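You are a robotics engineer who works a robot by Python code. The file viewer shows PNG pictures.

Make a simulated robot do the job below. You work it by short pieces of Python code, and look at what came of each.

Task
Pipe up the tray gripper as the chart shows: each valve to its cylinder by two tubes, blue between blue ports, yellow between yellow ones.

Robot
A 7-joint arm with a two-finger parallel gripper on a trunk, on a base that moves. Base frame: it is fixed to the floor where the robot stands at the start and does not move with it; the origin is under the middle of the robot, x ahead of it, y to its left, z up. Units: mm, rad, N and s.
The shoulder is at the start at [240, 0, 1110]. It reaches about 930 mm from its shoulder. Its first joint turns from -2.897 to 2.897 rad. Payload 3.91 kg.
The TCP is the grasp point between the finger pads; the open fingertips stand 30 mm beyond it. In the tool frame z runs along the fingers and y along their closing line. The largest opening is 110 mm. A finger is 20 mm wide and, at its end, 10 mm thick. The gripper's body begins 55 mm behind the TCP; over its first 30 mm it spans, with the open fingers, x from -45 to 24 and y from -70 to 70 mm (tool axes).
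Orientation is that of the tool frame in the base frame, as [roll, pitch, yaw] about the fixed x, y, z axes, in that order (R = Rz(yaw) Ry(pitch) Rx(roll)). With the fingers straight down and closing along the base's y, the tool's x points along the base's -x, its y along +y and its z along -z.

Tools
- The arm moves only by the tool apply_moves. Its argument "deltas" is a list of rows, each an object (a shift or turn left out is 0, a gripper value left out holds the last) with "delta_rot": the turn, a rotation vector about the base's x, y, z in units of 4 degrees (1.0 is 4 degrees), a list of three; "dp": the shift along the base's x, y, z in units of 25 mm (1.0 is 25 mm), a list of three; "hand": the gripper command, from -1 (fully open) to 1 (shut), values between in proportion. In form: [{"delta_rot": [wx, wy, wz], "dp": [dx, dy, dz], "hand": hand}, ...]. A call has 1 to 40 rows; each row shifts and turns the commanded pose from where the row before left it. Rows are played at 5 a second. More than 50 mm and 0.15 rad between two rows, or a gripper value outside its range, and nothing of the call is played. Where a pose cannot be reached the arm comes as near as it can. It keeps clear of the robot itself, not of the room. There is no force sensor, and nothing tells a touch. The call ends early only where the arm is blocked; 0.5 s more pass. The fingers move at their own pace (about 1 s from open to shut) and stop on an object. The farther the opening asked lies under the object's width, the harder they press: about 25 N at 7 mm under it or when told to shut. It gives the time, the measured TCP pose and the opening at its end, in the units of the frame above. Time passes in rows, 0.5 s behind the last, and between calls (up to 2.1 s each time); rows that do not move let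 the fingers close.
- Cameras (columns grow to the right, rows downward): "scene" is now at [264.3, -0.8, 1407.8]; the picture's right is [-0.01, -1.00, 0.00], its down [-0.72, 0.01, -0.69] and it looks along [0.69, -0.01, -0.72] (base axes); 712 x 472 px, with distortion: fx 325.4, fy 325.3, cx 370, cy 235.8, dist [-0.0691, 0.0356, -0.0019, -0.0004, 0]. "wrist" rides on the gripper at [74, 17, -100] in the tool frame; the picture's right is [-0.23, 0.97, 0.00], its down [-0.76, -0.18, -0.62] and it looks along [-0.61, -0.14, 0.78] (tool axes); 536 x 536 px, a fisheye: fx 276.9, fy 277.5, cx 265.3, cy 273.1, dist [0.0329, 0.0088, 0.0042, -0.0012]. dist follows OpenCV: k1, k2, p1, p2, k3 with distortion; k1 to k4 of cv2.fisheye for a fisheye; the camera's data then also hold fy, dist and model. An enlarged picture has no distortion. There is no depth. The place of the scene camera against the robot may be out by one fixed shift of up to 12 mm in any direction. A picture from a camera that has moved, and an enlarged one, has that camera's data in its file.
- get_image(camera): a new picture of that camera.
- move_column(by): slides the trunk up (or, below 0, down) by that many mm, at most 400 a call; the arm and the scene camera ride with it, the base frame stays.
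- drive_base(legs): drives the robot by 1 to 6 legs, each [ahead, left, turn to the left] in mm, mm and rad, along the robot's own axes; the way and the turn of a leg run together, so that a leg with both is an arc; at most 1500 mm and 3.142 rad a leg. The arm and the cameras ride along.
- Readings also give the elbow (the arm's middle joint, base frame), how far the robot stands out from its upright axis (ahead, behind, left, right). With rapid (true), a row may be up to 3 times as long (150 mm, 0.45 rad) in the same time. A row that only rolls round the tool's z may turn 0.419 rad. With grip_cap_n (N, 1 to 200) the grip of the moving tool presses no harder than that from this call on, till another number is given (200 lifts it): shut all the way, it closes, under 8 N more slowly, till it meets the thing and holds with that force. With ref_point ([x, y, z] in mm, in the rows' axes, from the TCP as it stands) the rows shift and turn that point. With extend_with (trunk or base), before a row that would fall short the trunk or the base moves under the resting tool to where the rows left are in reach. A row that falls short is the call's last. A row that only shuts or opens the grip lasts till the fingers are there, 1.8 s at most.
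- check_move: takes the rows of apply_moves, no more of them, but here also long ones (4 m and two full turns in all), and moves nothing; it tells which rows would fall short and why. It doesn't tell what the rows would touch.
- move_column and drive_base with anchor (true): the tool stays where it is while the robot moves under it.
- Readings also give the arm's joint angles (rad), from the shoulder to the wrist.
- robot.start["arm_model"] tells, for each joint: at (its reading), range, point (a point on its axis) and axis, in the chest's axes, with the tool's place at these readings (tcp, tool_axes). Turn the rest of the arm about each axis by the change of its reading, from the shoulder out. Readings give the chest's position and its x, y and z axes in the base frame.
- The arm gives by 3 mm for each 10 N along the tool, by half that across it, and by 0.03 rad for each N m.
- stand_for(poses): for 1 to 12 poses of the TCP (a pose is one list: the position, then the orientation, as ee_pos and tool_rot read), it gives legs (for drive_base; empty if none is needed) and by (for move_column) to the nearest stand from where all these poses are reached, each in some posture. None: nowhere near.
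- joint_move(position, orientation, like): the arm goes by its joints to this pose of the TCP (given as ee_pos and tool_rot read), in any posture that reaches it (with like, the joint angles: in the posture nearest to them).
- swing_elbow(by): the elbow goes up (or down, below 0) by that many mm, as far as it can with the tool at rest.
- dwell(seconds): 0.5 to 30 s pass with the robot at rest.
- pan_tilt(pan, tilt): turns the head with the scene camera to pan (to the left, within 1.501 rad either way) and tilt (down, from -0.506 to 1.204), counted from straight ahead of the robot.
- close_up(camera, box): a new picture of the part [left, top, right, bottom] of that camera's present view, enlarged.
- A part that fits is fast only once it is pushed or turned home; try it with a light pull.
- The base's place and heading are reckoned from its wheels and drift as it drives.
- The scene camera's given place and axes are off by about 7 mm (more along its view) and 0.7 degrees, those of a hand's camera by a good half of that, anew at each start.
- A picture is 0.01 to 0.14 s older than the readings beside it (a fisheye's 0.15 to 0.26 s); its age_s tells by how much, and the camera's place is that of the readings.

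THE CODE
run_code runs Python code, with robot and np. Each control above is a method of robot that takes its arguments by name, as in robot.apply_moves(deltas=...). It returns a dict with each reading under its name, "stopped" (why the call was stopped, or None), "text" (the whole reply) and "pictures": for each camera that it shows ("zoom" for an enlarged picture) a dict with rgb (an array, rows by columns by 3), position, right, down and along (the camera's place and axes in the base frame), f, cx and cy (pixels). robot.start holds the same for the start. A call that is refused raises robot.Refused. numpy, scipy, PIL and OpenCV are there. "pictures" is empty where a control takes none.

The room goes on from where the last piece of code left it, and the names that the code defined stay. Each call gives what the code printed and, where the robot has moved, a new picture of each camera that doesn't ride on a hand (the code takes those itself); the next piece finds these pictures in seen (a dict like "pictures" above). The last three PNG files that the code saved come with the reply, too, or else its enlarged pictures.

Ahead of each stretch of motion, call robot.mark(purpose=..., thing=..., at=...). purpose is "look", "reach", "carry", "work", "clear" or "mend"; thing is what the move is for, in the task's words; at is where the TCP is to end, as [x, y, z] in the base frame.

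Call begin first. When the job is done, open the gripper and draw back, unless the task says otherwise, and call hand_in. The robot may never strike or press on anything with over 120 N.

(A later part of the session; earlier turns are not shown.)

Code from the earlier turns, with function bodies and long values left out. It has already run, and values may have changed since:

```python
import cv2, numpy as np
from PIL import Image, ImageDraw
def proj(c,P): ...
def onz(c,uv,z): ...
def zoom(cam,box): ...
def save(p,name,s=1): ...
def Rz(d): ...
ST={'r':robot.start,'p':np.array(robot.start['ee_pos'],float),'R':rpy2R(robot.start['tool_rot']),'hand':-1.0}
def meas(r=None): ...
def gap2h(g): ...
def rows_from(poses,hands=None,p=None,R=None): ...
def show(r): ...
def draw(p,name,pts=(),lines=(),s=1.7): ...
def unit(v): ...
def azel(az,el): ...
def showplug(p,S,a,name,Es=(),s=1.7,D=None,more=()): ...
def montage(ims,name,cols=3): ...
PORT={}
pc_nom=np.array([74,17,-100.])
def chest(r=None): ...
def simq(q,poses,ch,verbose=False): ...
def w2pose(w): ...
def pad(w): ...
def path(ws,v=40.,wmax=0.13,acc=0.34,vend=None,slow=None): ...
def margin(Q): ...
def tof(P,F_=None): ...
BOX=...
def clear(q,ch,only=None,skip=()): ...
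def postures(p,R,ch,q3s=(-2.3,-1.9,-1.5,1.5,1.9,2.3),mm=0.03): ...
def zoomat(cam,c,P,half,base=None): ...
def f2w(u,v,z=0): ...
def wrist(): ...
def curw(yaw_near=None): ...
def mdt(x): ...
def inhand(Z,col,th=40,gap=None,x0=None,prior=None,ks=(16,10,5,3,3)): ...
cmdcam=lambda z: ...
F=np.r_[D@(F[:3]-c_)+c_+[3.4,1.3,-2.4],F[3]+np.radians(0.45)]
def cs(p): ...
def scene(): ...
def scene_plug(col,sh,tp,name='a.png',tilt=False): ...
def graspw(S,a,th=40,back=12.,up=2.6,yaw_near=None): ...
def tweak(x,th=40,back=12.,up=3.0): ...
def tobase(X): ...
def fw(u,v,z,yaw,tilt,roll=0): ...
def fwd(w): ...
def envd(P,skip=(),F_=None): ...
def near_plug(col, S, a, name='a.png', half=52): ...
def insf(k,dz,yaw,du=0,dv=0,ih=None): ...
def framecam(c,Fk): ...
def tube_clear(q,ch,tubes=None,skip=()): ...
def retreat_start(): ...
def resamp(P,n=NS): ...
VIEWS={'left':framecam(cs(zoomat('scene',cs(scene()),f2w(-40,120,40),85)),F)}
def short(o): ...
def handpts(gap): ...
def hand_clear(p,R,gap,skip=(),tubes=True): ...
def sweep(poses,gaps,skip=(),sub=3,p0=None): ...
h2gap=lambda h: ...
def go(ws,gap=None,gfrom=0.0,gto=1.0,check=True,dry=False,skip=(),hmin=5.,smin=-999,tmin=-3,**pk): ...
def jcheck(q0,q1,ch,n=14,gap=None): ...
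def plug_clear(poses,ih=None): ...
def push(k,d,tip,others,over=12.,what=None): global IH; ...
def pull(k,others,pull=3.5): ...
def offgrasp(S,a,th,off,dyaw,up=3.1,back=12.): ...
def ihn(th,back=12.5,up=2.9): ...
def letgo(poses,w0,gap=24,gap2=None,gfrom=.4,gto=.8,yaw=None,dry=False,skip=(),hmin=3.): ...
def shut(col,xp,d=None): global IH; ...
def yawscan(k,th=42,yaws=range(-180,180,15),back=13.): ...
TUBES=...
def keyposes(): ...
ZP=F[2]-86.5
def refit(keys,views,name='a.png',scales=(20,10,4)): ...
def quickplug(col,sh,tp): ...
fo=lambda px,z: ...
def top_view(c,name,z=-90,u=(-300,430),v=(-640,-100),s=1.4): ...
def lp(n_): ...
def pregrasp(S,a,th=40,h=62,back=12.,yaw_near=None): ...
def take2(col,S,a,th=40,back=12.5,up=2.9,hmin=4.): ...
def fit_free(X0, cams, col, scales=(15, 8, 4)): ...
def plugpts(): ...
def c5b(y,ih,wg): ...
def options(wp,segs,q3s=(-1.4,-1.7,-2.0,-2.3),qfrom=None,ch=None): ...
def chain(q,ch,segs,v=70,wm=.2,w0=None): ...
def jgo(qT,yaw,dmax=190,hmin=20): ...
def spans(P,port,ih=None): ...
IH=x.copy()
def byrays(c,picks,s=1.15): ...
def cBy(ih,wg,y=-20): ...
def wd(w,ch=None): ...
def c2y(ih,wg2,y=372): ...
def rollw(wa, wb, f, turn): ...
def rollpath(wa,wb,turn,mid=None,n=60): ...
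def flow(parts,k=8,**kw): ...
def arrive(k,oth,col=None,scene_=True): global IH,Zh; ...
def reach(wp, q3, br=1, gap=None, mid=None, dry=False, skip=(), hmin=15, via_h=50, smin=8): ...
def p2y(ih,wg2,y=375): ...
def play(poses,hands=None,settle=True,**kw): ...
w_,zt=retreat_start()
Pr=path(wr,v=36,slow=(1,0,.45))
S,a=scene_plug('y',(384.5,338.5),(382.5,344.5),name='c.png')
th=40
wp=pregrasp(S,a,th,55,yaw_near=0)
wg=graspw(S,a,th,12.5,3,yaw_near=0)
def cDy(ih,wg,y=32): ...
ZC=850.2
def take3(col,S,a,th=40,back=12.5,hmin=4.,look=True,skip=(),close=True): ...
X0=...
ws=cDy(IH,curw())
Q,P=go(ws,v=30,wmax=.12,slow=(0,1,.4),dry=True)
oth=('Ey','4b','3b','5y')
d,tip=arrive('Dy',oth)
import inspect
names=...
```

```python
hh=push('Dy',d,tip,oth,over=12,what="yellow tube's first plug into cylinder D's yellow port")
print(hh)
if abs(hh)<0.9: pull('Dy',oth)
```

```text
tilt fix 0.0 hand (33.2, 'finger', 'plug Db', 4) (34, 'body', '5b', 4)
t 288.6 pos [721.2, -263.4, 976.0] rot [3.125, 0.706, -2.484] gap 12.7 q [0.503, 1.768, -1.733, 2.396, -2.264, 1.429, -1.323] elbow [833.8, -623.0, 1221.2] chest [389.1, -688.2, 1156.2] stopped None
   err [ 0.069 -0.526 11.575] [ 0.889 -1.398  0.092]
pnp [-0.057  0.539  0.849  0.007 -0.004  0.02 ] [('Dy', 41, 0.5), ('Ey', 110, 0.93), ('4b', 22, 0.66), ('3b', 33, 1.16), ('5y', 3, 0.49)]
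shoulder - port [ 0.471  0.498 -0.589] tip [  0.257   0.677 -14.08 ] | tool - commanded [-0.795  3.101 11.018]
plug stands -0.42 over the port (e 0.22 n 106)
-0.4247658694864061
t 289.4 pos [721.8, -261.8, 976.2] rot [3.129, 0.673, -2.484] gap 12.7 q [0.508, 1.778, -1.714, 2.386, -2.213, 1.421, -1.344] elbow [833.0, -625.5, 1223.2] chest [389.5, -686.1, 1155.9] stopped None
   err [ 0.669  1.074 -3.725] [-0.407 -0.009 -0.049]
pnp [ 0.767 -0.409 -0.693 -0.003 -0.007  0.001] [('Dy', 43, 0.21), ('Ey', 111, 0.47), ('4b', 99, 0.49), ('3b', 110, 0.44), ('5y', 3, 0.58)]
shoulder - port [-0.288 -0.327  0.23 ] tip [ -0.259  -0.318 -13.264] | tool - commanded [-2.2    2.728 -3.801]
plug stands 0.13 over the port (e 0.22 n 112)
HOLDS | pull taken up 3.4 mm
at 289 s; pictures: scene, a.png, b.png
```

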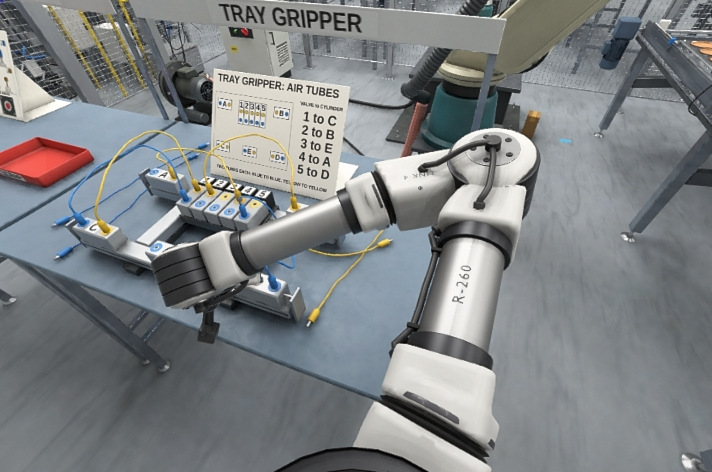

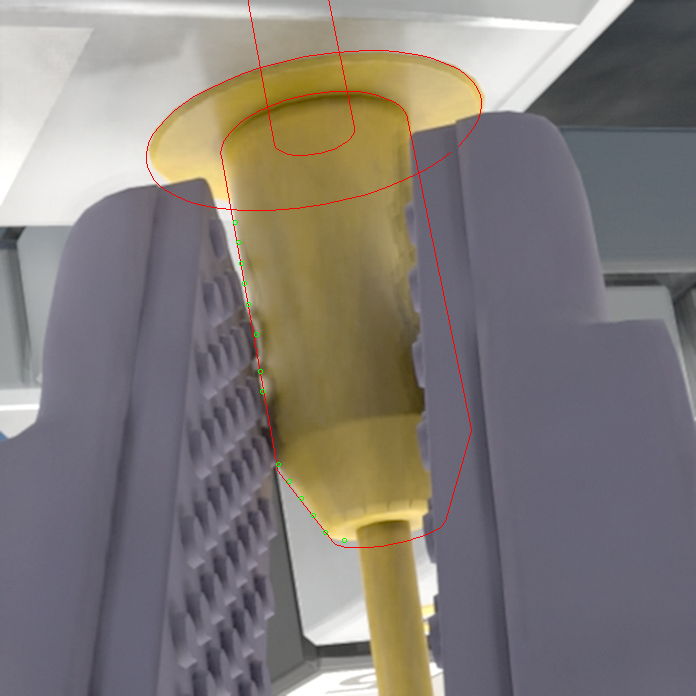

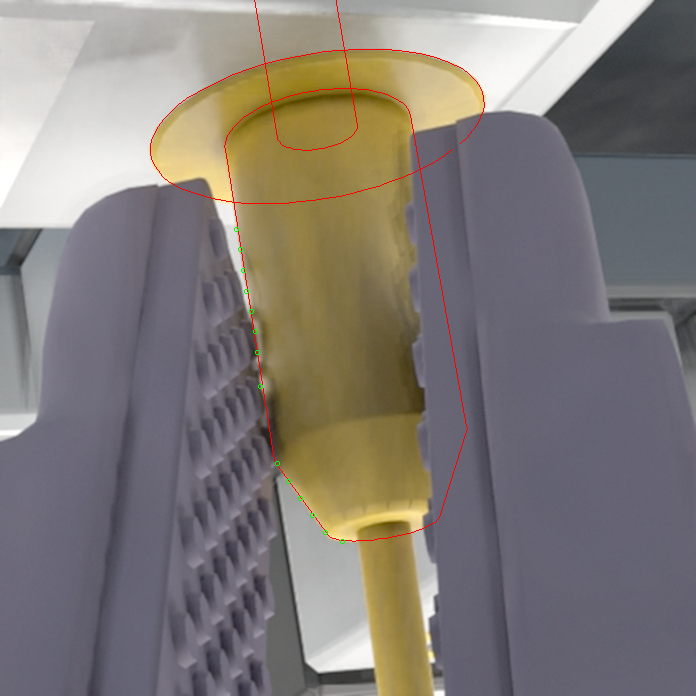

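```python
print(PORT,BOX,F)
Z=zoom('scene',[290,190,430,340]);save(Z,'a.png',1.3)
```

```text
{'1y': (0, np.float64(84.32785557879501)), '1b': (np.float64(-42.12329175838518), np.float64(84.32785557879501)), '2y': (0, np.float64(42.163927789397505)), '2b': (np.float64(-42.12329175838518), np.float64(42.163927789397505)), '3y': (0, np.float64(0.0)), '3b': (np.float64(-42.12329175838518), np.float64(0.0)), '4y': (0, np.float64(-42.163927789397505)), '4b': (np.float64(-42.12329175838518), np.float64(-42.163927789397505)), '5y': (0, np.float64(-84.32785557879501)), '5b': (np.float64(-42.12329175838518), np.float64(-84.32785557879501)), 'Ab': (np.float64(22.081777387421447), np.float64(251.85720307998668)), 'Ay': (np.float64(22.081777387421447), np.float64(179.62490274148763)), 'By': (np.float64(22.081777387421447), np.float64(-179.62490274148763)), 'Bb': (np.float64(22.081777387421447), np.float64(-251.85720307998668)), 'Cb': (np.float64(-188.63725119311647), np.float64(251.85720307998668)), 'Cy': (np.float64(-188.63725119311647), np.float64(179.62490274148763)), 'Eb': (np.float64(-188.63725119311647), np.float64(36.10439288720094)), 'Ey': (np.float64(-188.63725119311647), np.float64(-36.10439288720094)), 'Dy': (np.float64(-188.63725119311647), np.float64(-179.62490274148763)), 'Db': (np.float64(-188.63725119311647), np.float64(-251.85720307998668))} {'table': [-283, 416, -570, 570, -130, -92], 'table2': [-300, 400, 590, 1600, -130, -92], 'tray': [-110, 170, 640, 1000, -92, -50], 'fbeam': [-209, -169, -280, 280, -92, -42], 'rbeam': [2, 42, -280, 280, -92, -42], 'xb1': [-169, 2, 105, 140, -72, -42], 'xb2': [-169, 2, -140, -105, -72, -42], 'C': [-207, -170, 165, 266, -42, 0], 'D': [-207, -170, -266, -165, -42, 0], 'E': [-207, -170, -51, 51, -42, 0], 'A': [4, 40, 165, 266, -42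, 0], 'B': [4, 40, -266, -165, -42, 0], 'pC': [-211, -167, 266, 296, -75, -3], 'pD': [-210, -167, -296, -266, -75, -3], 'pA': [1, 43, 266, 296, -75, -3], 'pB': [1, 43, -296, -266, -75, -3], 'pE': [-204, -170, -82, -51, -42, -5], 'valves': [-62, 19, -104, 104, -72, -0.5], 'coils': [19, 53, -102, 102, -72, 4], 'post1': [408, 428, 521, 543, -92, 500], 'post2': [402, 425, -542, -520, -92, 500], 'sign': [394, 425, -570, 570, 257, 355], 'sign2': [394, 425, 600, 1600, 257, 355], 'post3': [402, 425, 620, 650, -92, 355], 'foot': [166, 346, -212, 212, -92, -88], 'f1': [-222, -209, 113, 151, -93, -75], 'f2': [-222, -209, -151, -113, -93, -75], 'vbase': [-69, 58, -110, 110, -72, -36]} [905.077 -47.277 940.104   0.108]
at 289 s; pictures: a.png
```

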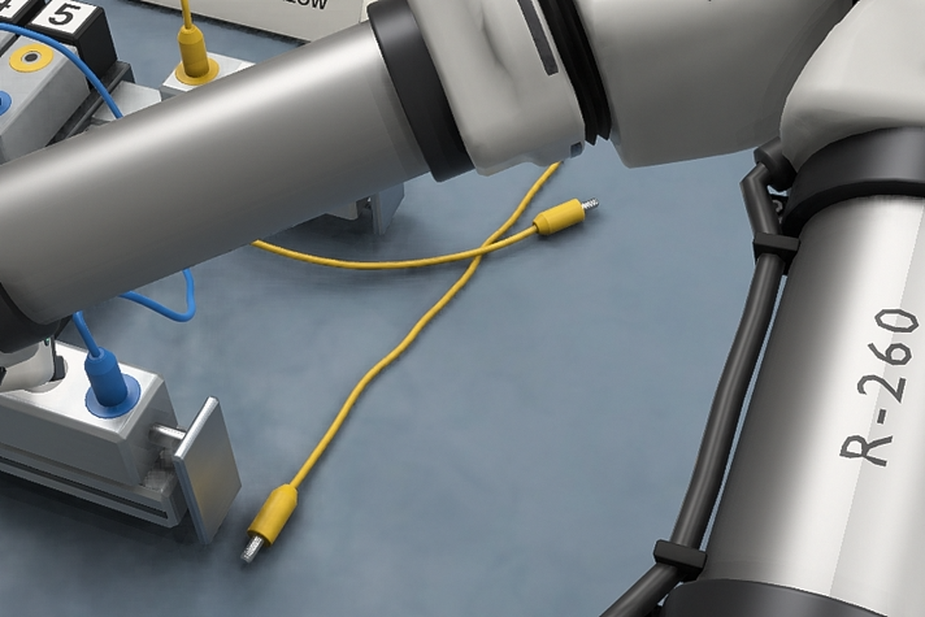

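```python
S_=scene();cz=cs(Z)
P1=onz(cz,np.array([581,209])/1.3,ZP);P2=onz(cz,np.array([598,203])/1.3,ZP)
sh,tp=proj(cs(S_),P1),proj(cs(S_),P2);print(sh,tp)
S,a=scene_plug('y',sh,tp)
print('grasp',fwd(graspw(S,a,42,12.5,2.9,yaw_near=120)))
yawscan('5y',42);yawscan('5y',48)
print({k:(v_.round(0).tolist() if k=='5b' else len(v_)) for k,v_ in TUBES.items()})
```

```text
[388.899 241.179] [393.07  239.706]
plug [1017.455 -433.154  853.604] az -35.4 el 0.0 e 0.42 frame [  70. -396.  -86.]
grasp [  60.8 -387.4  -83.8  138.4  -48.     0. ]
5y 42 -180:0/1 -165:2/2 -150:2/4 -90:0/2 0:0/25 60:0/25 75:0/23 90:1/23 105:2/24 120:0/27 135:1/30 150:1/20 165:2/5
5y 48 -180:0/3 -165:2/2 -150:0/2 0:1/24 60:0/24 75:1/23 90:1/23 105:2/24 120:2/26 135:1/29 150:2/18 165:0/3
{'1b': 23, '4y': 23, '1y': 23, '5b': [[-189.0, -252.0, 30.0], [-188.0, -247.0, 49.0], [-169.0, -244.0, 52.0], [-157.0, -251.0, 38.0], [-149.0, -258.0, 22.0], [-140.0, -262.0, 5.0], [-128.0, -258.0, -10.0], [-116.0, -250.0, -23.0], [-104.0, -240.0, -34.0], [-91.0, -230.0, -43.0], [-77.0, -218.0, -49.0], [-61.0, -206.0, -50.0], [-45.0, -196.0, -48.0], [-31.0, -185.0, -42.0], [-23.0, -170.0, -31.0], [-19.0, -158.0, -17.0], [-16.0, -147.0, -2.0], [-15.0, -137.0, 15.0], [-19.0, -127.0, 31.0], [-27.0, -116.0, 45.0], [-37.0, -104.0, 56.0], [-46.0, -89.0, 48.0], [-42.0, -84.0, 30.0]], '2y': 23}
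at 289 s; pictures: a.png
```

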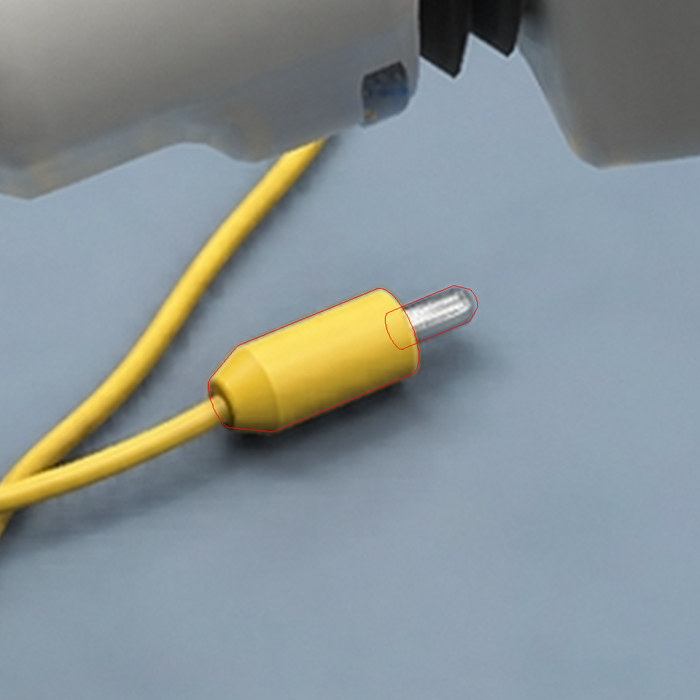

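```python
for th in (40,42,45,48,52):
    wg=graspw(S,a,th,12.5,2.9,yaw_near=120);print(th,hand_clear(*w2pose(wg),28),hand_clear(*w2pose(pregrasp(S,a,th,62,yaw_near=120)),28))
def c5y(y,ih,wg):
    u,v,_,y0=fwd(wg)[:4];Y=lambda f:y0+(y-y0)*f
    return [fw(u-6,v+3,-40,y0,pad(wg)[4]+2),fw(u-15,v+5,70,Y(.1),-25),fw(40,-345,170,Y(.35),0),fw(55,-260,195,Y(.7),24),fw(45,-165,155,Y(.9),38),insf('5y',85,y,10,-16,ih),insf('5y',50,y,1,-2,ih),insf('5y',26,y,ih=ih)]
th=45;ih=ihn(th);wg=graspw(S,a,th,12.5,2.9,yaw_near=120);wp=pregrasp(S,a,th,62,yaw_near=120)
q=np.array(ST['r']['joint angles'])
for y in (90,105,120,135,150):
    print('yaw',y);options(wp,[('g',[wg]),('c',c5y(y,ih,wg)),('p',[insf('5y',-10,y,ih=ih)])],q3s=(-1.4,-1.7,-2.0,-2.3),qfrom=q)
P=path([wg]+c5y(120,ih,wg));print(len(P),spans(P,'Dy',ih))
```

```text
40 ((-13.8, 'body', 'pB'), 0.7, (86, 'body', '5b')) ((12.2, 'body', 'pB'), 62.7, (83, 'body', '2y'))
42 ((-13.9, 'body', 'pB'), 0.7, (89, 'body', '5b')) ((14.1, 'body', 'pB'), 62.7, (85, 'body', '2y'))
45 ((-14.0, 'body', 'pB'), 0.7, (93, 'body', '5b')) ((17.7, 'body', 'pB'), 62.7, (87, 'body', '2y'))
48 ((-11.8, 'body', 'pB'), 0.7, (98, 'body', '5b')) ((21.8, 'body', 'pB'), 62.7, (90, 'body', '2y'))
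52 ((-8.5, 'body', 'pB'), 0.7, (102, 'body', '2y')) ((27.5, 'body', 'pB'), 62.7, (95, 'body', '2y'))
yaw 90
[ 0.67  1.5  -1.7   1.8   0.83 -1.92 -1.01] g:0/0.13(J6)/0.7/-2/0.1 c:0/0.01(J6)/0.7/56/0.2 p:0/0.84(J6)/0.5/69/0.1 [ 0.5   1.11 -1.17  1.52  1.35 -1.17 -0.39] {'dev': 238, 'len': 948, 'hand': ((-2.3, 'tip', 'D', 0), 62.7, (14, 'tip', '2y', 18))}
[ 0.67  1.5  -1.7   1.8  -2.31  1.92  2.13] g:0/0.13(J6)/0.7/-2/0.1 c:0/0.01(J6)/0.7/56/0.2 p:0/0.25(J7)/0.5/69/0.1 [ 0.5   1.11 -1.17  1.52 -1.79  1.17  2.75] {'dev': 41, 'len': 314, 'hand': ((-5.9, 'tip', 'pB', 16), 62.7, (0, 'body', '5b', 9))}
[ 0.57  1.85 -2.    1.8   1.16 -1.62 -0.81] g:0/0.41(J6)/0.6/-2/0.1 c:0/0.30(J6)/0.8/56/0.2 p:0/1.04(J4)/0.6/69/0.1 [ 0.58  1.5  -1.62  1.52  1.77 -0.77 -0.39] {'dev': 194, 'len': 864, 'hand': ((-5.5, 'tip', 'D', 0), 54.3, (0, 'finger', '2y', 18))}
[ 0.57  1.85 -2.    1.8  -1.98  1.62  2.33] g:0/0.41(J6)/0.6/-2/0.1 c:0/0.23(J7)/0.8/56/0.2 p:0/0.25(J7)/0.6/69/0.1 [ 0.58  1.5  -1.62  1.52 -1.37  0.77  2.75] {'dev': 28, 'len': 306, 'hand': ((-5.5, 'tip', 'plug Dy', 0), 55.3, (0, 'body', '5b', 9))}
yaw 105
[ 0.67  1.5  -1.7   1.8   0.83 -1.92 -1.01] g:0/0.13(J6)/0.7/-2/0.1 c:0/0.01(J6)/0.7/60/0.2 p:0/0.71(J6)/0.4/69/0.1 [ 0.42  1.13 -1.09  1.33  1.54 -1.3  -0.76] {'dev': 238, 'len': 948, 'hand': ((-2.3, 'tip', 'D', 0), 62.7, (14, 'tip', '2y', 18))}
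[ 0.67  1.5  -1.7   1.8  -2.31  1.92  2.13] g:0/0.13(J6)/0.7/-2/0.1 c:0/0.01(J6)/0.7/60/0.2 p:0/0.62(J7)/0.4/69/0.1 [ 0.42  1.13 -1.09  1.33 -1.6   1.3   2.38] {'dev': 41, 'len': 314, 'hand': ((-5.9, 'tip', 'pB', 16), 62.7, (0, 'body', '5b', 9))}
[ 0.57  1.85 -2.    1.8   1.16 -1.62 -0.81] g:0/0.41(J6)/0.6/-2/0.1 c:0/0.30(J6)/0.8/60/0.2 p:0/0.89(J5)/0.5/69/0.1 [ 0.51  1.43 -1.52  1.33  1.97 -0.99 -0.83] {'dev': 194, 'len': 864, 'hand': ((-5.5, 'tip', 'D', 0), 54.3, (0, 'finger', '2y', 18))}
[ 0.57  1.85 -2.    1.8  -1.98  1.62  2.33] g:0/0.41(J6)/0.6/-2/0.1 c:0/0.30(J6)/0.8/60/0.2 p:0/0.69(J7)/0.5/69/0.1 [ 0.51  1.43 -1.52  1.33 -1.17  0.99  2.32] {'dev': 28, 'len': 306, 'hand': ((-5.5, 'tip', 'plug Dy', 0), 55.3, (0, 'body', '5b', 9))}
yaw 120
[ 0.67  1.5  -1.7   1.8   0.83 -1.92 -1.01] g:0/0.13(J6)/0.7/-2/0.1 c:0/0.00(J6)/0.7/58/0.2 p:0/0.55(J6)/0.3/69/0.1 [ 0.31  1.2  -1.04  1.08  1.68 -1.46 -1.1 ] {'dev': 238, 'len': 948, 'hand': ((-2.3, 'tip', 'D', 0), 62.7, (14, 'tip', '2y', 18))}
[ 0.67  1.5  -1.7   1.8  -2.31  1.92  2.13] g:0/0.13(J6)/0.7/-2/0.1 c:0/0.00(J6)/0.7/58/0.2 p:0/0.55(J6)/0.3/69/0.1 [ 0.31  1.2  -1.04  1.08 -1.46  1.46  2.04] {'dev': 41, 'len': 314, 'hand': ((-5.9, 'tip', 'pB', 16), 62.7, (0, 'body', '5b', 9))}
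[ 0.57  1.85 -2.    1.8   1.16 -1.62 -0.81] g:0/0.41(J6)/0.6/-2/0.1 c:0/0.28(J6)/0.8/58/0.2 p:0/0.76(J5)/0.4/69/0.1 [ 0.39  1.43 -1.47  1.08  2.1  -1.23 -1.18] {'dev': 194, 'len': 864, 'hand': ((-5.5, 'tip', 'D', 0), 54.3, (0, 'finger', '2y', 18))}
[ 0.57  1.85 -2.    1.8  -1.98  1.62  2.33] g:0/0.41(J6)/0.6/-2/0.1 c:0/0.28(J6)/0.8/58/0.2 p:0/0.77(J6)/0.4/69/0.1 [ 0.39  1.43 -1.47  1.08 -1.04  1.23  1.96] {'dev': 28, 'len': 306, 'hand': ((-5.5, 'tip', 'plug Dy', 0), 55.3, (0, 'body', '5b', 9))}
yaw 135
[ 0.67  1.5  -1.7   1.8   0.83 -1.92 -1.01] g:0/0.13(J6)/0.7/-2/0.1 c:0/0.00(J6)/0.8/57/0.2 p:0/0.36(J6)/0.1/75/0.0 [ 0.15  1.31 -1.04  0.73  1.78 -1.64 -1.45] {'dev': 238, 'len': 948, 'hand': ((-2.3, 'tip', 'D', 0), 62.7, (14, 'tip', '2y', 18))}
[ 0.67  1.5  -1.7   1.8  -2.31  1.92  2.13] g:0/0.13(J6)/0.7/-2/0.1 c:0/0.00(J6)/0.8/57/0.2 p:0/0.36(J6)/0.1/75/0.0 [ 0.15  1.31 -1.04  0.73 -1.36  1.64  1.69] {'dev': 41, 'len': 314, 'hand': ((-5.9, 'tip', 'pB', 16), 62.7, (0, 'body', '5b', 9))}
[ 0.57  1.85 -2.    1.8   1.16 -1.62 -0.81] g:0/0.41(J6)/0.6/-2/0.1 c:0/0.20(J6)/0.8/57/0.2 p:0/0.50(J6)/0.2/75/0.1 [ 0.2   1.45 -1.44  0.73  2.18 -1.5  -1.51] {'dev': 194, 'len': 864, 'hand': ((-5.5, 'tip', 'D', 0), 54.3, (0, 'finger', '2y', 18))}
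[ 0.57  1.85 -2.    1.8  -1.98  1.62  2.33] g:0/0.41(J6)/0.6/-2/0.1 c:0/0.20(J6)/0.8/57/0.2 p:0/0.50(J6)/0.2/75/0.1 [ 0.2   1.45 -1.44  0.73 -0.96  1.5   1.63] {'dev': 28, 'len': 306, 'hand': ((-5.5, 'tip', 'plug Dy', 0), 55.3, (0, 'body', '5b', 9))}
yaw 150
20 [324, 314, 303, 296, 295, 298, 301, 305, 308, 309, 310, 309, 300, 284, 269, 250, 231, 219, 214, 213]
at 289 s; pictures: none, as the robot has not moved
```

```python
for th in (45,50,55,60):
    o=[]
    for dy in (-25,-15,0,10,15,20,25,30):
        wg=graspw(S,a,th,12.5,2.9,yaw_near=120);wg[3]+=dy;o.append('%d:%.0f'%(dy,hand_clear(*w2pose(wg),28)[0][0]))
    print(th,' '.join(o))
wg=graspw(S,a,50,12.5,2.9,yaw_near=120);p_,R_=w2pose(wg);X,N=handpts(28);Y=tof(X@R_.T+p_);D,ks=envd(X@R_.T+p_);j=ks.index('pB');i=np.argsort(D[:,j])[:6];print(X[i],Y[i],D[i,j])
for th in (50,55,60): yawscan('5y',th,range(60,170,10))
```

```text
45 -25:-15 -15:-15 0:-14 10:-6 15:1 20:8 25:16 30:23
50 -25:-14 -15:-13 0:-10 10:-5 15:2 20:8 25:16 30:23
55 -25:-9 -15:-9 0:-5 10:0 15:3 20:8 25:16 30:23
60 -25:-4 -15:-3 0:1 10:4 15:8 20:12 25:17 30:23
[[-25.    -55.    -82.   ]
 [-25.    -55.    -73.   ]
 [-16.667 -55.    -82.   ]
 [-25.    -46.538 -91.   ]
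 [-25.    -55.    -91.   ]
 [-25.    -46.538 -82.   ]] [[  29.183 -285.799  -15.105]
 [  33.51  -289.639  -22.   ]
 [  33.958 -290.036   -9.749]
 [  19.24  -288.287   -8.211]
 [  24.856 -281.959   -8.211]
 [  23.566 -292.128  -15.105]] [-10.201  -6.361  -5.964  -5.211  -5.211  -3.872]
5y 50 60:1/23 70:0/22 80:1/23 150:1/17 160:0/5
5y 55 60:1/21 70:-1/20 80:-1/22 140:1/19 150:1/14 160:-1/3
5y 60 60:0/20 70:1/19 140:0/13 150:2/6 160:1/1
at 289 s; pictures: none, as the robot has not moved
```

```python
th=46;ih=ihn(th)
for off,dy in ((8,14),(11,14),(11,12),(13,12),(11,16)):
    wg=offgrasp(S,a,th,off,dy);print(off,dy,fwd(wg),hand_clear(*w2pose(wg),48))
wg=offgrasp(S,a,th,11,14);wp=wg.copy();wp[:3]+=np.array([0,0,62])-12*azel(np.radians(wg[3]+180),0);print(fwd(wp),hand_clear(*w2pose(wp),48))
Sf=tof(S);af=Rz(-np.degrees(F[3]))@a
X0=resamp(np.array([[-189,-180,30],[-186,-181,58],[-165,-192,80],[-130,-215,72],[-90,-255,25],[-50,-295,-30],[0,-340,-70],Sf-30*af]),22);print(np.linalg.norm(np.diff(X0,axis=0),axis=1).sum())
TUBES['5y']=X0
S_=scene();draw(cs(S_),'a.png',lines=[proj(cs(S_),tobase(X0))]) if False else None
c_=cs(Z);im=Image.fromarray(Z['rgb']);d_=ImageDraw.Draw(im);d_.line([tuple(p) for p in proj(c_,tobase(X0))],fill=(255,0,0));im.resize((925,617)).save('a.png')
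w_,zt=retreat_start();print(fwd(w_))
wr=[w_,w_+np.r_[-20*zt+[0,0,16],0,0,0],fw(-232,-222,110,22,36)];Pr=path(wr,v=36,slow=(1,0,.45))
Q=letgo(Pr,w_,22,28,yaw=22,skip=('Dy','D','5y'),dry=True)
w1=wp+np.r_[0,0,50,0,0,0]
for q3 in (-1.7,-1.85,-2.0):
    qT=[q0 for q0 in postures(*w2pose(w1),chest(),(q3,),0.03) if q0[5]>0][0];print(qT.round(2),jcheck(Q[-1],qT,chest()))
```

```text
8 14 [  55.9 -393.7  -84.1  152.4  -44.     0. ] ((6.5, 'body', 'pB'), 0.9, (96, 'body', '5b'))
11 14 [  53.9 -396.   -84.1  152.4  -44.     0. ] ((9.5, 'body', 'pB'), 0.9, (96, 'body', '5b'))
11 12 [  53.9 -396.   -84.1  150.4  -44.     0. ] ((5.8, 'body', 'pB'), 0.9, (96, 'body', '5b'))
13 12 [  52.6 -397.5  -84.1  150.4  -44.     0. ] ((7.8, 'body', 'pB'), 0.9, (96, 'body', '5b'))
11 16 [  53.9 -396.   -84.1  154.4  -44.     0. ] ((12.4, 'body', 'pB'), 0.9, (97, 'body', '5b'))
[  43.3 -390.4  -22.1  152.4  -44.     0. ] ((26.6, 'body', 'pB'), 62.9, (101, 'body', '5b'))
397.8822656776551
[-190.3 -184.3   12.9   32.    38.8    0.9]
rows 9 | sim err 0.0 marg [2.32 0.25 0.87 0.11 0.66 0.37 1.65] end [ 0.51  1.91 -1.39  2.45 -1.81  1.64 -1.21] 
  hand (25.4, 'finger', 'plug Db', 0) (28.2, 'tip', 'plug Dy', 0) table 100.4 tubes (27, 'finger', '5b', 0) (18, 'tip', '5y', 0) | arm 110 ('flange', 'D') tubes (27, 'finger', '5b') | every row is in reach
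[ 0.8   1.69 -1.7   1.99 -2.2   1.75  2.01] {'dev': 38, 'sink': 0, 'tubes': (28, 'finger', '5y'), 'hand': ((51.5, 'tip', 'pB', 19), 112.9, (25, 'tip', '5y', 9)), 'len': 336, 'arm': 115}
[ 0.76  1.9  -1.85  1.99 -2.05  1.56  2.13] {'dev': 34, 'sink': 0, 'tubes': (22, 'finger', '5y'), 'hand': ((47.0, 'tip', 'pB', 19), 112.9, (20, 'tip', '5y', 7)), 'len': 333, 'arm': 115}
[ 0.69  2.08 -2.    1.99 -1.94  1.39  2.2 ] {'dev': 36, 'sink': 0, 'tubes': (13, 'finger', '5b'), 'hand': ((38.4, 'tip', 'plug Db', 6), 112.5, (12, 'tip', '5b', 7)), 'len': 334, 'arm': 115}
at 289 s; pictures: scene, a.png
```

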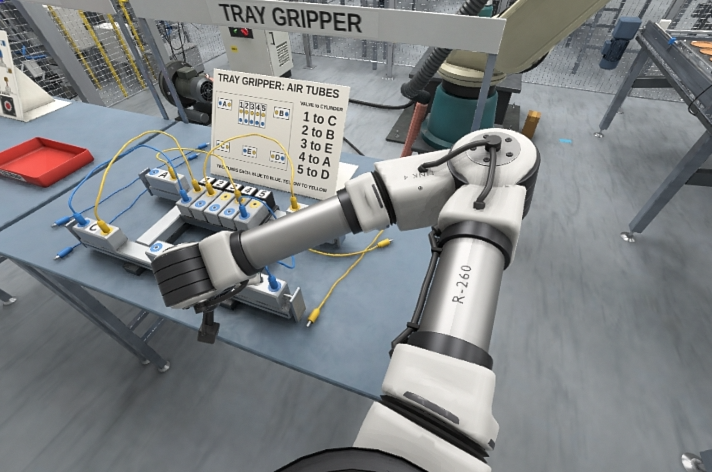

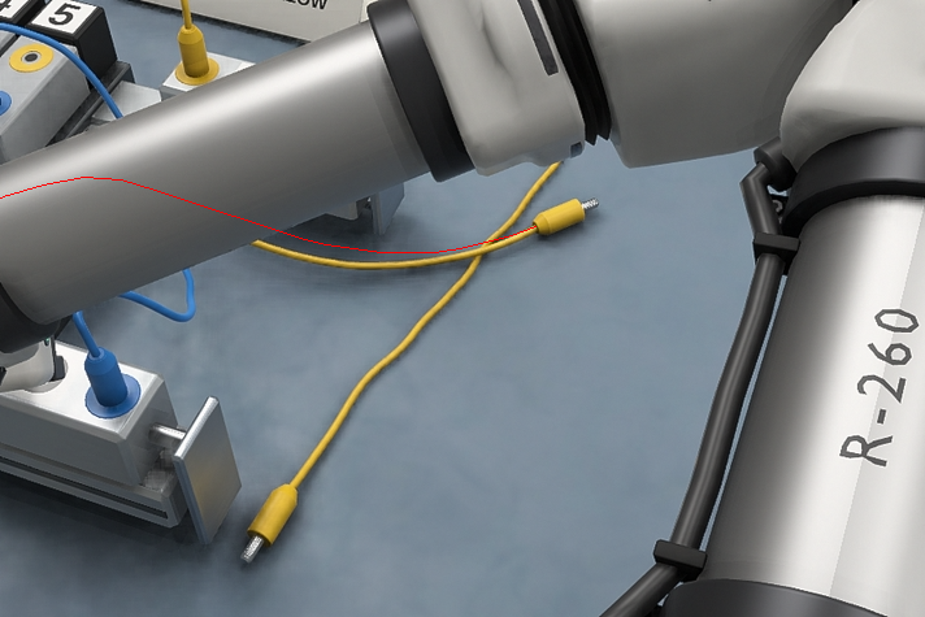

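```python
wr=[w_,w_+np.r_[-20*zt+[0,0,16],0,0,0],fw(-222,-232,135,18,32)];Pr=path(wr,v=36,slow=(1,0,.45))
robot.mark(purpose='clear',thing="yellow plug in cylinder D's yellow port",at=[float(v) for v in Pr[-1][0]])
r=letgo(Pr,w_,22,28,yaw=18,skip=('Dy','D','5y'))
W=wrist();save(W,'a.png',1.5)
```

```text
rows 10 | sim err 0.1 marg [2.3  0.23 0.86 0.13 0.66 0.35 1.65] end [ 0.56  1.93 -1.31  2.38 -1.67  1.66 -1.25] 
  hand (25.4, 'finger', 'plug Db', 0) (26.2, 'tip', 'plug Dy', 0) table 100.3 tubes (27, 'finger', '5b', 0) (16, 'tip', '5y', 0) | arm 110 ('flange', 'D') tubes (27, 'finger', '5b') | every row is in reach
t 292.6 pos [695.2, -306.8, 1100.6] rot [3.14, 0.554, -2.721] gap 42.5 q [0.56, 1.937, -1.306, 2.374, -1.658, 1.656, -1.258] elbow [814.8, -640.1, 1291.8] chest [390.1, -686.4, 1154.6] stopped None
   err [0.365 1.535 0.055]
at 293 s; pictures: scene, a.png
```

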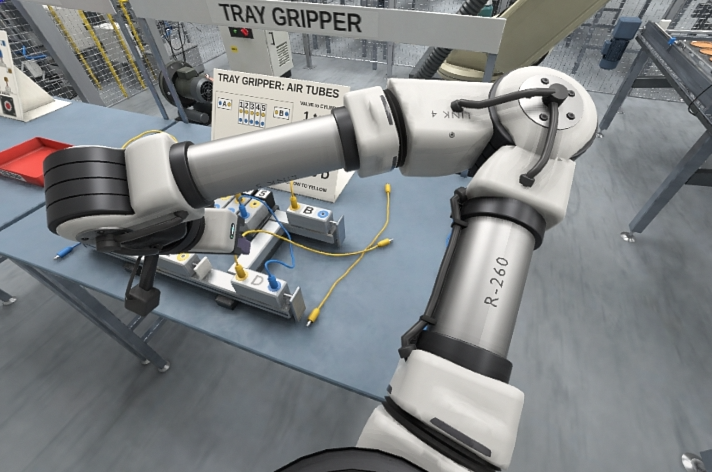

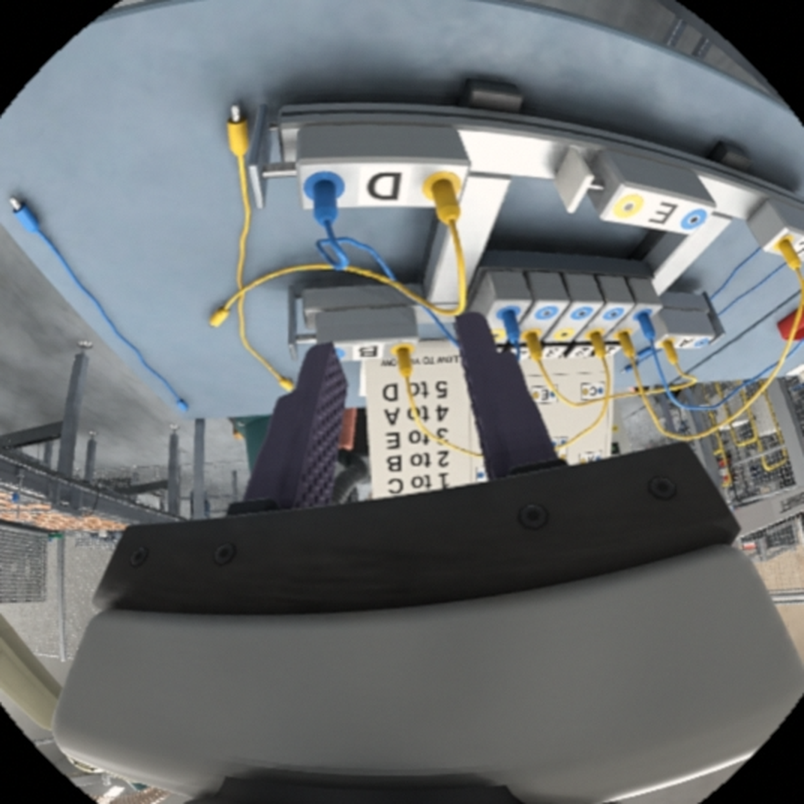

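```python
r0=robot.get_image(camera='wrist');print({k:v for k,v in r0.items() if k not in('pictures','text')})
```

```text
{'stopped': None, 'taken': ''}
at 293 s; pictures: none, as the robot has not moved
```

```python
def run(poses,gap=None,gfrom=0.,gto=1.,yaw=None,dry=False,skip=(),hmin=5.,smin=-999,tmin=-1.5,kw=None):
    n=len(poses);ch=chest();Q,E=simq(ST['r']['joint angles'],poses,ch);c=min(clear(q_,ch,'arm') for q_ in Q);tc=min(tube_clear(q_,ch,skip=skip) for q_ in Q)
    txt=robot.check_move(deltas=rows_from(poses))['text'] if n<=40 else 'too many rows'
    hands=None;g0=max(ST['r']['finger_gap'],h2gap(ST['hand']));gs=g0
    if gap is not None and abs(gap-h2gap(ST['hand']))>=3.5:
        i0=min(int(gfrom*n),n-1);hands=[gap2h(gap) if i>=i0 else None for i in range(n)];gs=[gap if i>=i0 else g0 for i in range(n)]
    H,Tb,So=sweep(poses,gs,skip)
    print('rows',n,'| sim err %.1f'%E.max(),'marg',margin(Q).min(0).round(2),'end',Q[-1].round(2),'\n  hand',H,'table',Tb,'tubes',So,'| arm',round(c[0]),c[1:],'tubes',tc,'|',txt[:300])
    if dry: return Q
    assert txt.startswith('every row is in reach'),txt
    assert H[0]>=hmin and Tb>=tmin and So[0]>=smin and c[0]>8,'too close'
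    r=play(poses,hands,**(kw or {}))
    if hands is not None: ST['hand']=gap2h(gap)
    if yaw is not None: ST['yaw']=yaw+np.degrees(F[3])
    if r['stopped']:
        ST['p'],ST['R']=meas(r);raise RuntimeError(r['stopped'])
    return r

def letgo(poses,w0,gap=22,yaw=None,dry=False,skip=(),hmin=3.):
    p0,R0_=w2pose(w0);n=len(poses);ch=chest();Q,E=simq(ST['r']['joint angles'],poses,ch);c=min(clear(q_,ch,'arm') for q_ in Q);tc=min(tube_clear(q_,ch,skip=skip) for q_ in Q)
    rows=rows_from([(p0,R0_),(p0,R0_)]+list(poses));rows[1]={'hand':gap2h(gap)}
    txt=robot.check_move(deltas=rows)['text'] if len(rows)<=40 else 'too many rows'
    H,Tb,So=sweep(poses,gap,skip,p0=(p0,R0_));H2,_,So2=sweep(poses[3:],gap,(),p0=poses[2])
    print('rows',len(rows),'| sim err %.1f'%E.max(),'marg',margin(Q).min(0).round(2),'end',Q[-1].round(2),'\n  hand',H,H2,'table',Tb,'tubes',So,So2,'| arm',round(c[0]),c[1:],'tubes',tc,'|',txt[:300])
    if dry: return Q
    assert txt.startswith('every row'),txt
    assert min(H[0],H2[0])>=hmin and Tb>0 and c[0]>8
    r=robot.apply_moves(deltas=rows);ST['r']=r;ST['p'],ST['R']=poses[-1];ST['hand']=gap2h(gap);show(r);print('   err',meas(r)[0]-ST['p'])
    if yaw is not None: ST['yaw']=yaw+np.degrees(F[3])
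    if r['stopped']: ST['p'],ST['R']=meas(r);raise RuntimeError(r['stopped'])
    return r
W=wrist();S_=scene();VIEWS['dyW']=framecam(cmdcam(W),F);VIEWS['dyS']=framecam(cs(S_),F)
X=fit_free(TUBES['5y'],[VIEWS['dyW'],VIEWS['dyS']],'y',scales=(30,15,8,4));print(X[::2].round().tolist())
montage([draw(VIEWS[v],None,lines=[proj(VIEWS[v],X)],s=1.15) for v in('dyW','dyS')],'a.png',2)
S,a=scene_plug('y',sh,tp,name='b.png')
```

```text
[[-189.0, -180.0, 30.0], [-188.0, -188.0, 66.0], [-161.0, -197.0, 90.0], [-128.0, -207.0, 81.0], [-105.0, -219.0, 54.0], [-93.0, -225.0, 17.0], [-81.0, -253.0, -10.0], [-66.0, -289.0, -24.0], [-48.0, -327.0, -33.0], [-18.0, -344.0, -55.0], [17.0, -354.0, -74.0], [48.0, -376.0, -86.0]]
plug [1017.434 -433.036  853.604] az -35.4 el 0.0 e 0.47 frame [  70. -396.  -86.]
at 293 s; pictures: a.png, b.png
```

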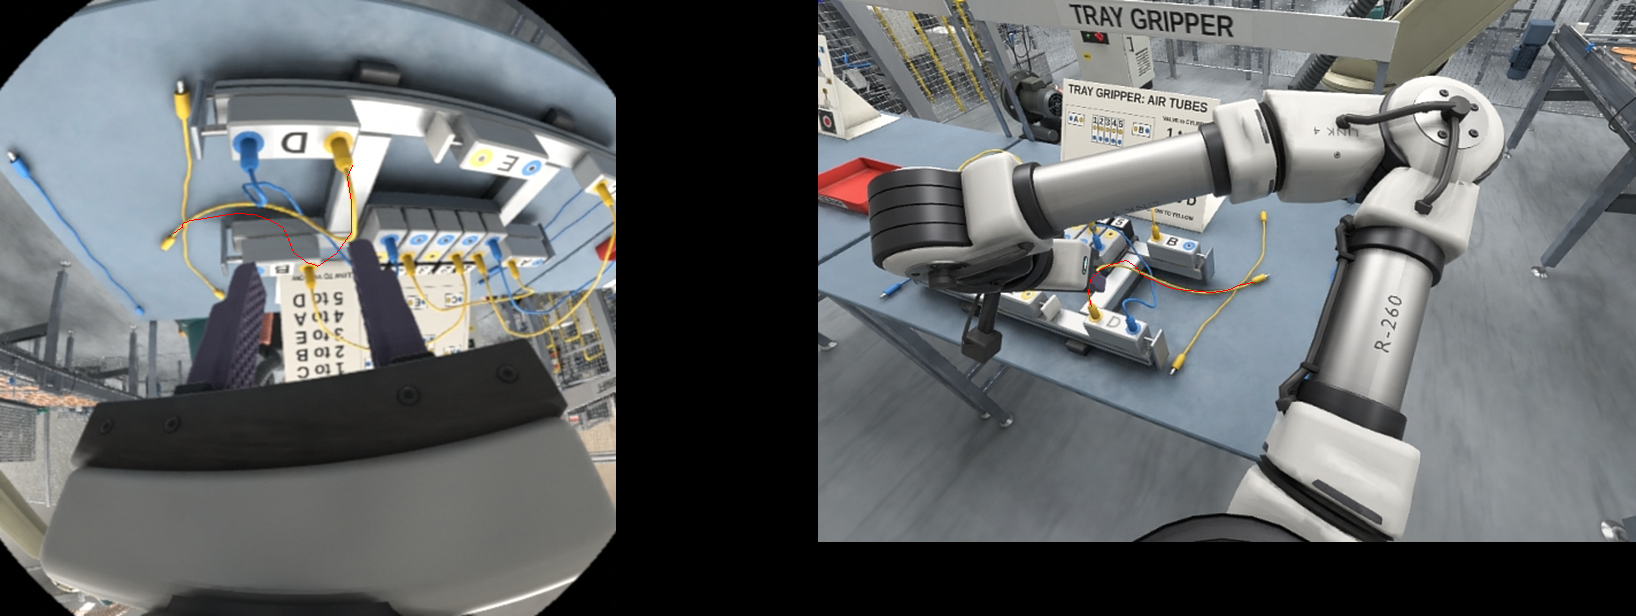

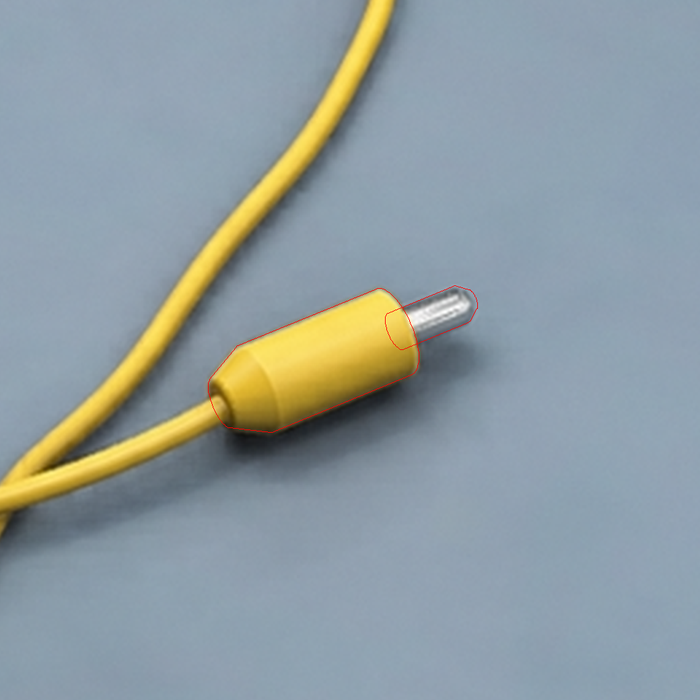

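```python
TUBES['5y']=resamp(np.array([[-189,-180,30],[-188,-185,60],[-163,-195,88],[-128,-215,70],[-95,-245,20],[-62,-295,-28],[-18,-344,-58],[17,-356,-74],[48,-376,-86]]),22)
wg=offgrasp(S,a,th,11,14);wp=wg.copy();wp[:3]+=np.array([0,0,62])-12*azel(np.radians(wg[3]+180),0)
for q3 in (-1.75,-1.9):
    Q=reach(wp,q3,1,gap=48,dry=True)
    o,qe=chain(Q[-1],chest(),[('g',[wg]),('c',c5y(115,ih,wg)),('p',[insf('5y',-10,115,ih=ih)])],w0=wp);print(short(o),qe.round(2))
```

```text
rows 30 | sim err 0.0 marg [2.04 0.23 0.96 0.19 0.34 0.07 1.16] end [ 0.82  1.35 -1.61  1.98 -2.52  1.9   1.85] 
  hand (26.6, 'body', 'pB', 29) table 62.9 tubes (38, 'tip', '5y', 6) | arm 72 ('flange', 'pB') tubes (42, 'finger', '5y') | every row is in reach
g:0/0.16(J6)/0.8/30/0.1 c:0/0.01(J6)/0.8/77/0.3 p:0/0.62(J6)/0.4/67/0.1 [ 0.36  1.18 -1.08  1.17 -1.47  1.38  2.15]
rows 30 | sim err 0.1 marg [2.04 0.23 0.94 0.19 0.36 0.08 1.14] end [ 0.82  1.37 -1.62  1.98 -2.5   1.89  1.86] 
  hand (26.6, 'body', 'pB', 29) table 62.9 tubes (31, 'tip', '5b', 10) | arm 72 ('flange', 'pB') tubes (36, 'finger', '5y') | every row is in reach
g:0/0.17(J6)/0.8/30/0.1 c:0/0.00(J6)/0.8/77/0.3 p:0/0.61(J6)/0.4/67/0.1 [ 0.36  1.17 -1.06  1.17 -1.48  1.39  2.15]
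at 293 s; pictures: scene
```

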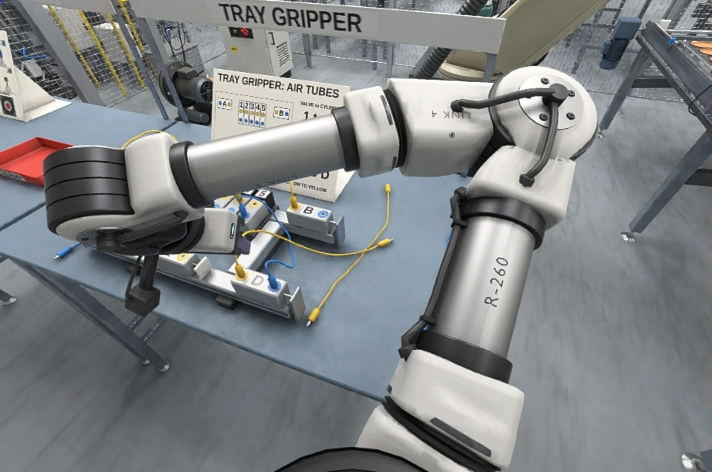

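```python
q=np.array(ST['r']['joint angles'])
for dz in (0,20,35):
  for q3 in (-1.85,-2.0):
    w1=wp+np.r_[0,0,dz,0,0,0];qT=[q0 for q0 in postures(*w2pose(w1),chest(),(q3,),0.03) if q0[5]>0][0];j=jcheck(q,qT,chest(),gap=28)
    o,qe=chain(qT,chest(),[('g',[wg]),('c',c5y(115,ih,wg)),('p',[insf('5y',-10,115,ih=ih)])],w0=w1);print(dz,qT.round(2),j['hand'],j['tubes'],j['dev'],short(o))
```

```text
0 [ 0.76  1.72 -1.85  1.98 -2.22  1.64  2.11] ((19.7, 'tip', 'pB', 18), 62.9, (31, 'body', '5y', 13)) (31, 'body', '5y') 38 g:0/0.40(J6)/0.8/30/0.1 c:0/0.16(J6)/0.8/77/0.3 p:0/0.77(J6)/0.4/67/0.1
0 [ 0.69  1.9  -2.    1.98 -2.09  1.47  2.22] ((13.0, 'tip', 'pB', 18), 62.9, (19, 'body', '5y', 14)) (19, 'body', '5y') 37 g:0/0.56(J6)/0.7/30/0.1 c:0/0.30(J6)/0.8/77/0.3 p:0/0.91(J6)/0.4/67/0.1
20 [ 0.76  1.79 -1.85  1.99 -2.15  1.61  2.12] ((29.9, 'tip', 'pB', 18), 82.9, (32, 'tip', '5y', 4)) (36, 'body', '5y') 36 g:0/0.43(J6)/0.7/30/0.1 c:0/0.20(J6)/0.8/77/0.3 p:0/0.81(J6)/0.4/67/0.1
20 [ 0.69  1.98 -2.    1.99 -2.03  1.44  2.22] ((23.8, 'tip', 'pB', 18), 82.9, (24, 'body', '5y', 14)) (24, 'body', '5y') 37 g:0/0.59(J6)/0.7/30/0.1 c:0/0.33(J6)/0.8/77/0.3 p:0/0.93(J6)/0.4/67/0.1
35 [ 0.76  1.85 -1.85  1.99 -2.1   1.59  2.13] ((37.3, 'tip', 'pB', 19), 97.9, (34, 'tip', '5y', 4)) (37, 'finger', '5y') 34 g:0/0.46(J6)/0.7/30/0.1 c:0/0.23(J6)/0.8/77/0.3 p:0/0.83(J6)/0.4/67/0.1
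35 [ 0.69  2.03 -2.    1.99 -1.98  1.42  2.21] ((32.0, 'tip', 'pB', 19), 97.9, (26, 'tip', '5y', 5)) (29, 'body', '5y') 36 g:0/0.61(J4)/0.7/30/0.1 c:0/0.35(J6)/0.8/77/0.3 p:0/0.95(J6)/0.4/67/0.1
at 293 s; pictures: none, as the robot has not moved
```

```python
w1=wp+np.r_[0,0,20,0,0,0];qT=[q0 for q0 in postures(*w2pose(w1),chest(),(-1.9,),0.03) if q0[5]>0][0]
robot.mark(purpose='reach',thing="free plug of cylinder D's yellow tube",at=[float(v) for v in w2pose(wg)[0]])
r=jgo(qT,152.4)
print(fwd(curw()))
S2,a2=near_plug('y',S,a,name='a.png');save(wrist(),'b.png',1.5)
```

```text
{'dev': 35, 'sink': 0, 'tubes': (32, 'body', '5y'), 'hand': ((22.8, 'tip', 'pB', 19), 82.9, (29, 'tip', '5y', 11)), 'len': 340, 'arm': 88}
t 297.1 pos [971.2, -422.9, 959.1] rot [-3.142, -0.767, -0.374] gap 27.9 q [0.747, 1.841, -1.883, 1.99, -2.117, 1.571, 2.149] elbow [824.9, -709.3, 1236.0] chest [389.5, -685.7, 1152.4] stopped None
   wanted [ 0.737  1.858 -1.9    1.988 -2.106  1.554  2.16 ] err [ 0.597  0.262 -0.393]
[  43.2 -390.4   -2.2  152.4  -44.    -0. ]
plug [1018.105 -433.539  854.271] az -34.3 el -0.2 e 0.07 n 210 frame [  71. -396.  -86.]
at 297 s; pictures: scene, a.png, b.png
```

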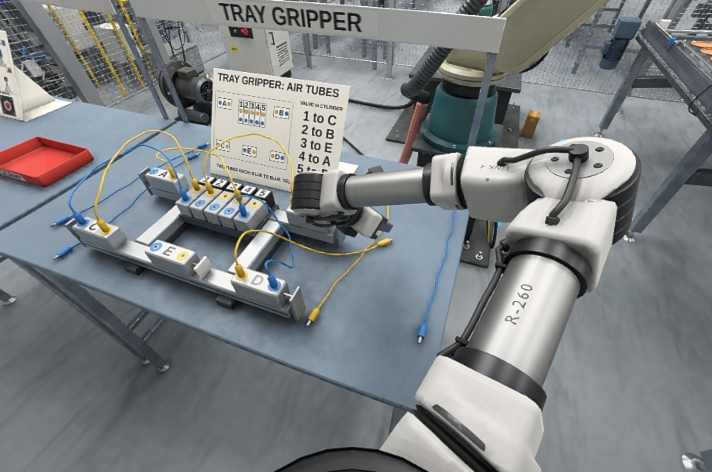

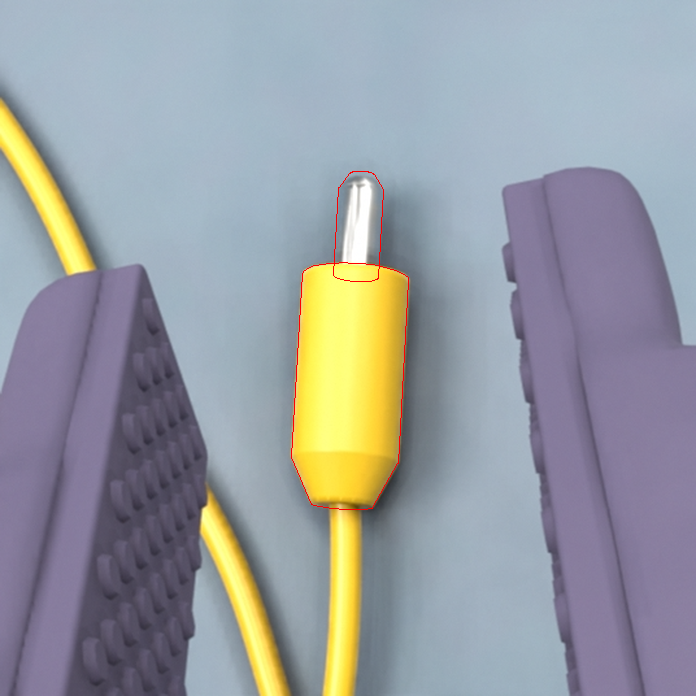

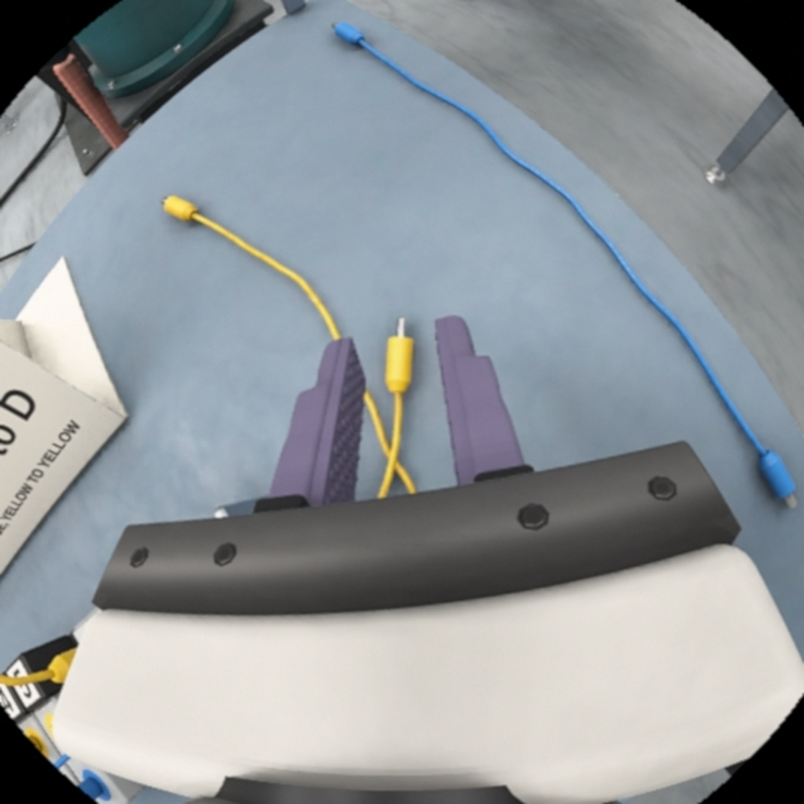

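```python
ez=meas(ST['r'])[0][2]-ST['p'][2];S3=S2.copy();a3=unit(a2*[1,1,0]);zb=.3*S3[2]+.7*(ZP-ez);cp=ST['p']+ST['R']@pc_nom;S3=cp+(S3-cp)*(zb-cp[2])/(S3[2]-cp[2])
wg=offgrasp(S3,a3,th,11,13.3,up=3.1,back=12.5);wg[2]=max(wg[2],ZC+10*np.cos(np.radians(th))-.7*ez-.3);print(fwd(wg),hand_clear(*w2pose(wg),46))
r=go([wg],gap=46,gfrom=0,v=20,hmin=5,slow=(0,.6,.5))
Z=zoom('wrist',[190,170,330,310]);save(Z,'a.png',1.3);print('corner z',meas(ST['r'])[0][2]-30*np.sin(np.radians(th))-10*np.cos(np.radians(th)),ZC)
S4,a4=near_plug('y',S3,a3,name='b.png');p_,R_=ST['p'],ST['R'];print(R_.T@(S4-p_),R_.T@a4,ih)
```

```text
[  54.2 -396.4  -83.   152.8  -44.     0. ] ((10.3, 'body', 'pB'), 2.1, (4, 'body', '5y'))
rows 8 | sim err 0.0 marg [2.12 0.33 0.54 0.58 0.6  0.44 0.81] end [ 0.71  1.72 -2.02  1.91 -2.26  1.5   2.2 ] 
  hand (9.7, 'body', 'pB', 4) table 2.1 tubes (4, 'body', '5y', 7) | arm 32 ('flange', 'pB') tubes (0, 'finger', '5y') | every row is in reach
t 299.1 pos [982.2, -428.8, 879.4] rot [-3.139, -0.769, -0.366] gap 46.1 q [0.705, 1.716, -2.033, 1.913, -2.269, 1.496, 2.204] elbow [834.6, -695.0, 1194.0] chest [389.4, -686.4, 1157.6] stopped None
   err [ 0.013 -0.716  0.698] [ 0.078 -0.095  0.181]
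corner z 850.8732222852504 850.2
plug [1018.794 -433.246  853.422] az -34.6 el 0.8 e 0.13 n 320 frame [  72. -396.  -87.]
[ 8.349 -8.33  43.206] [0.709 0.234 0.665] [ 7.473 -0.3   40.256  0.803  0.   ]
at 299 s; pictures: scene, a.png, b.png
```

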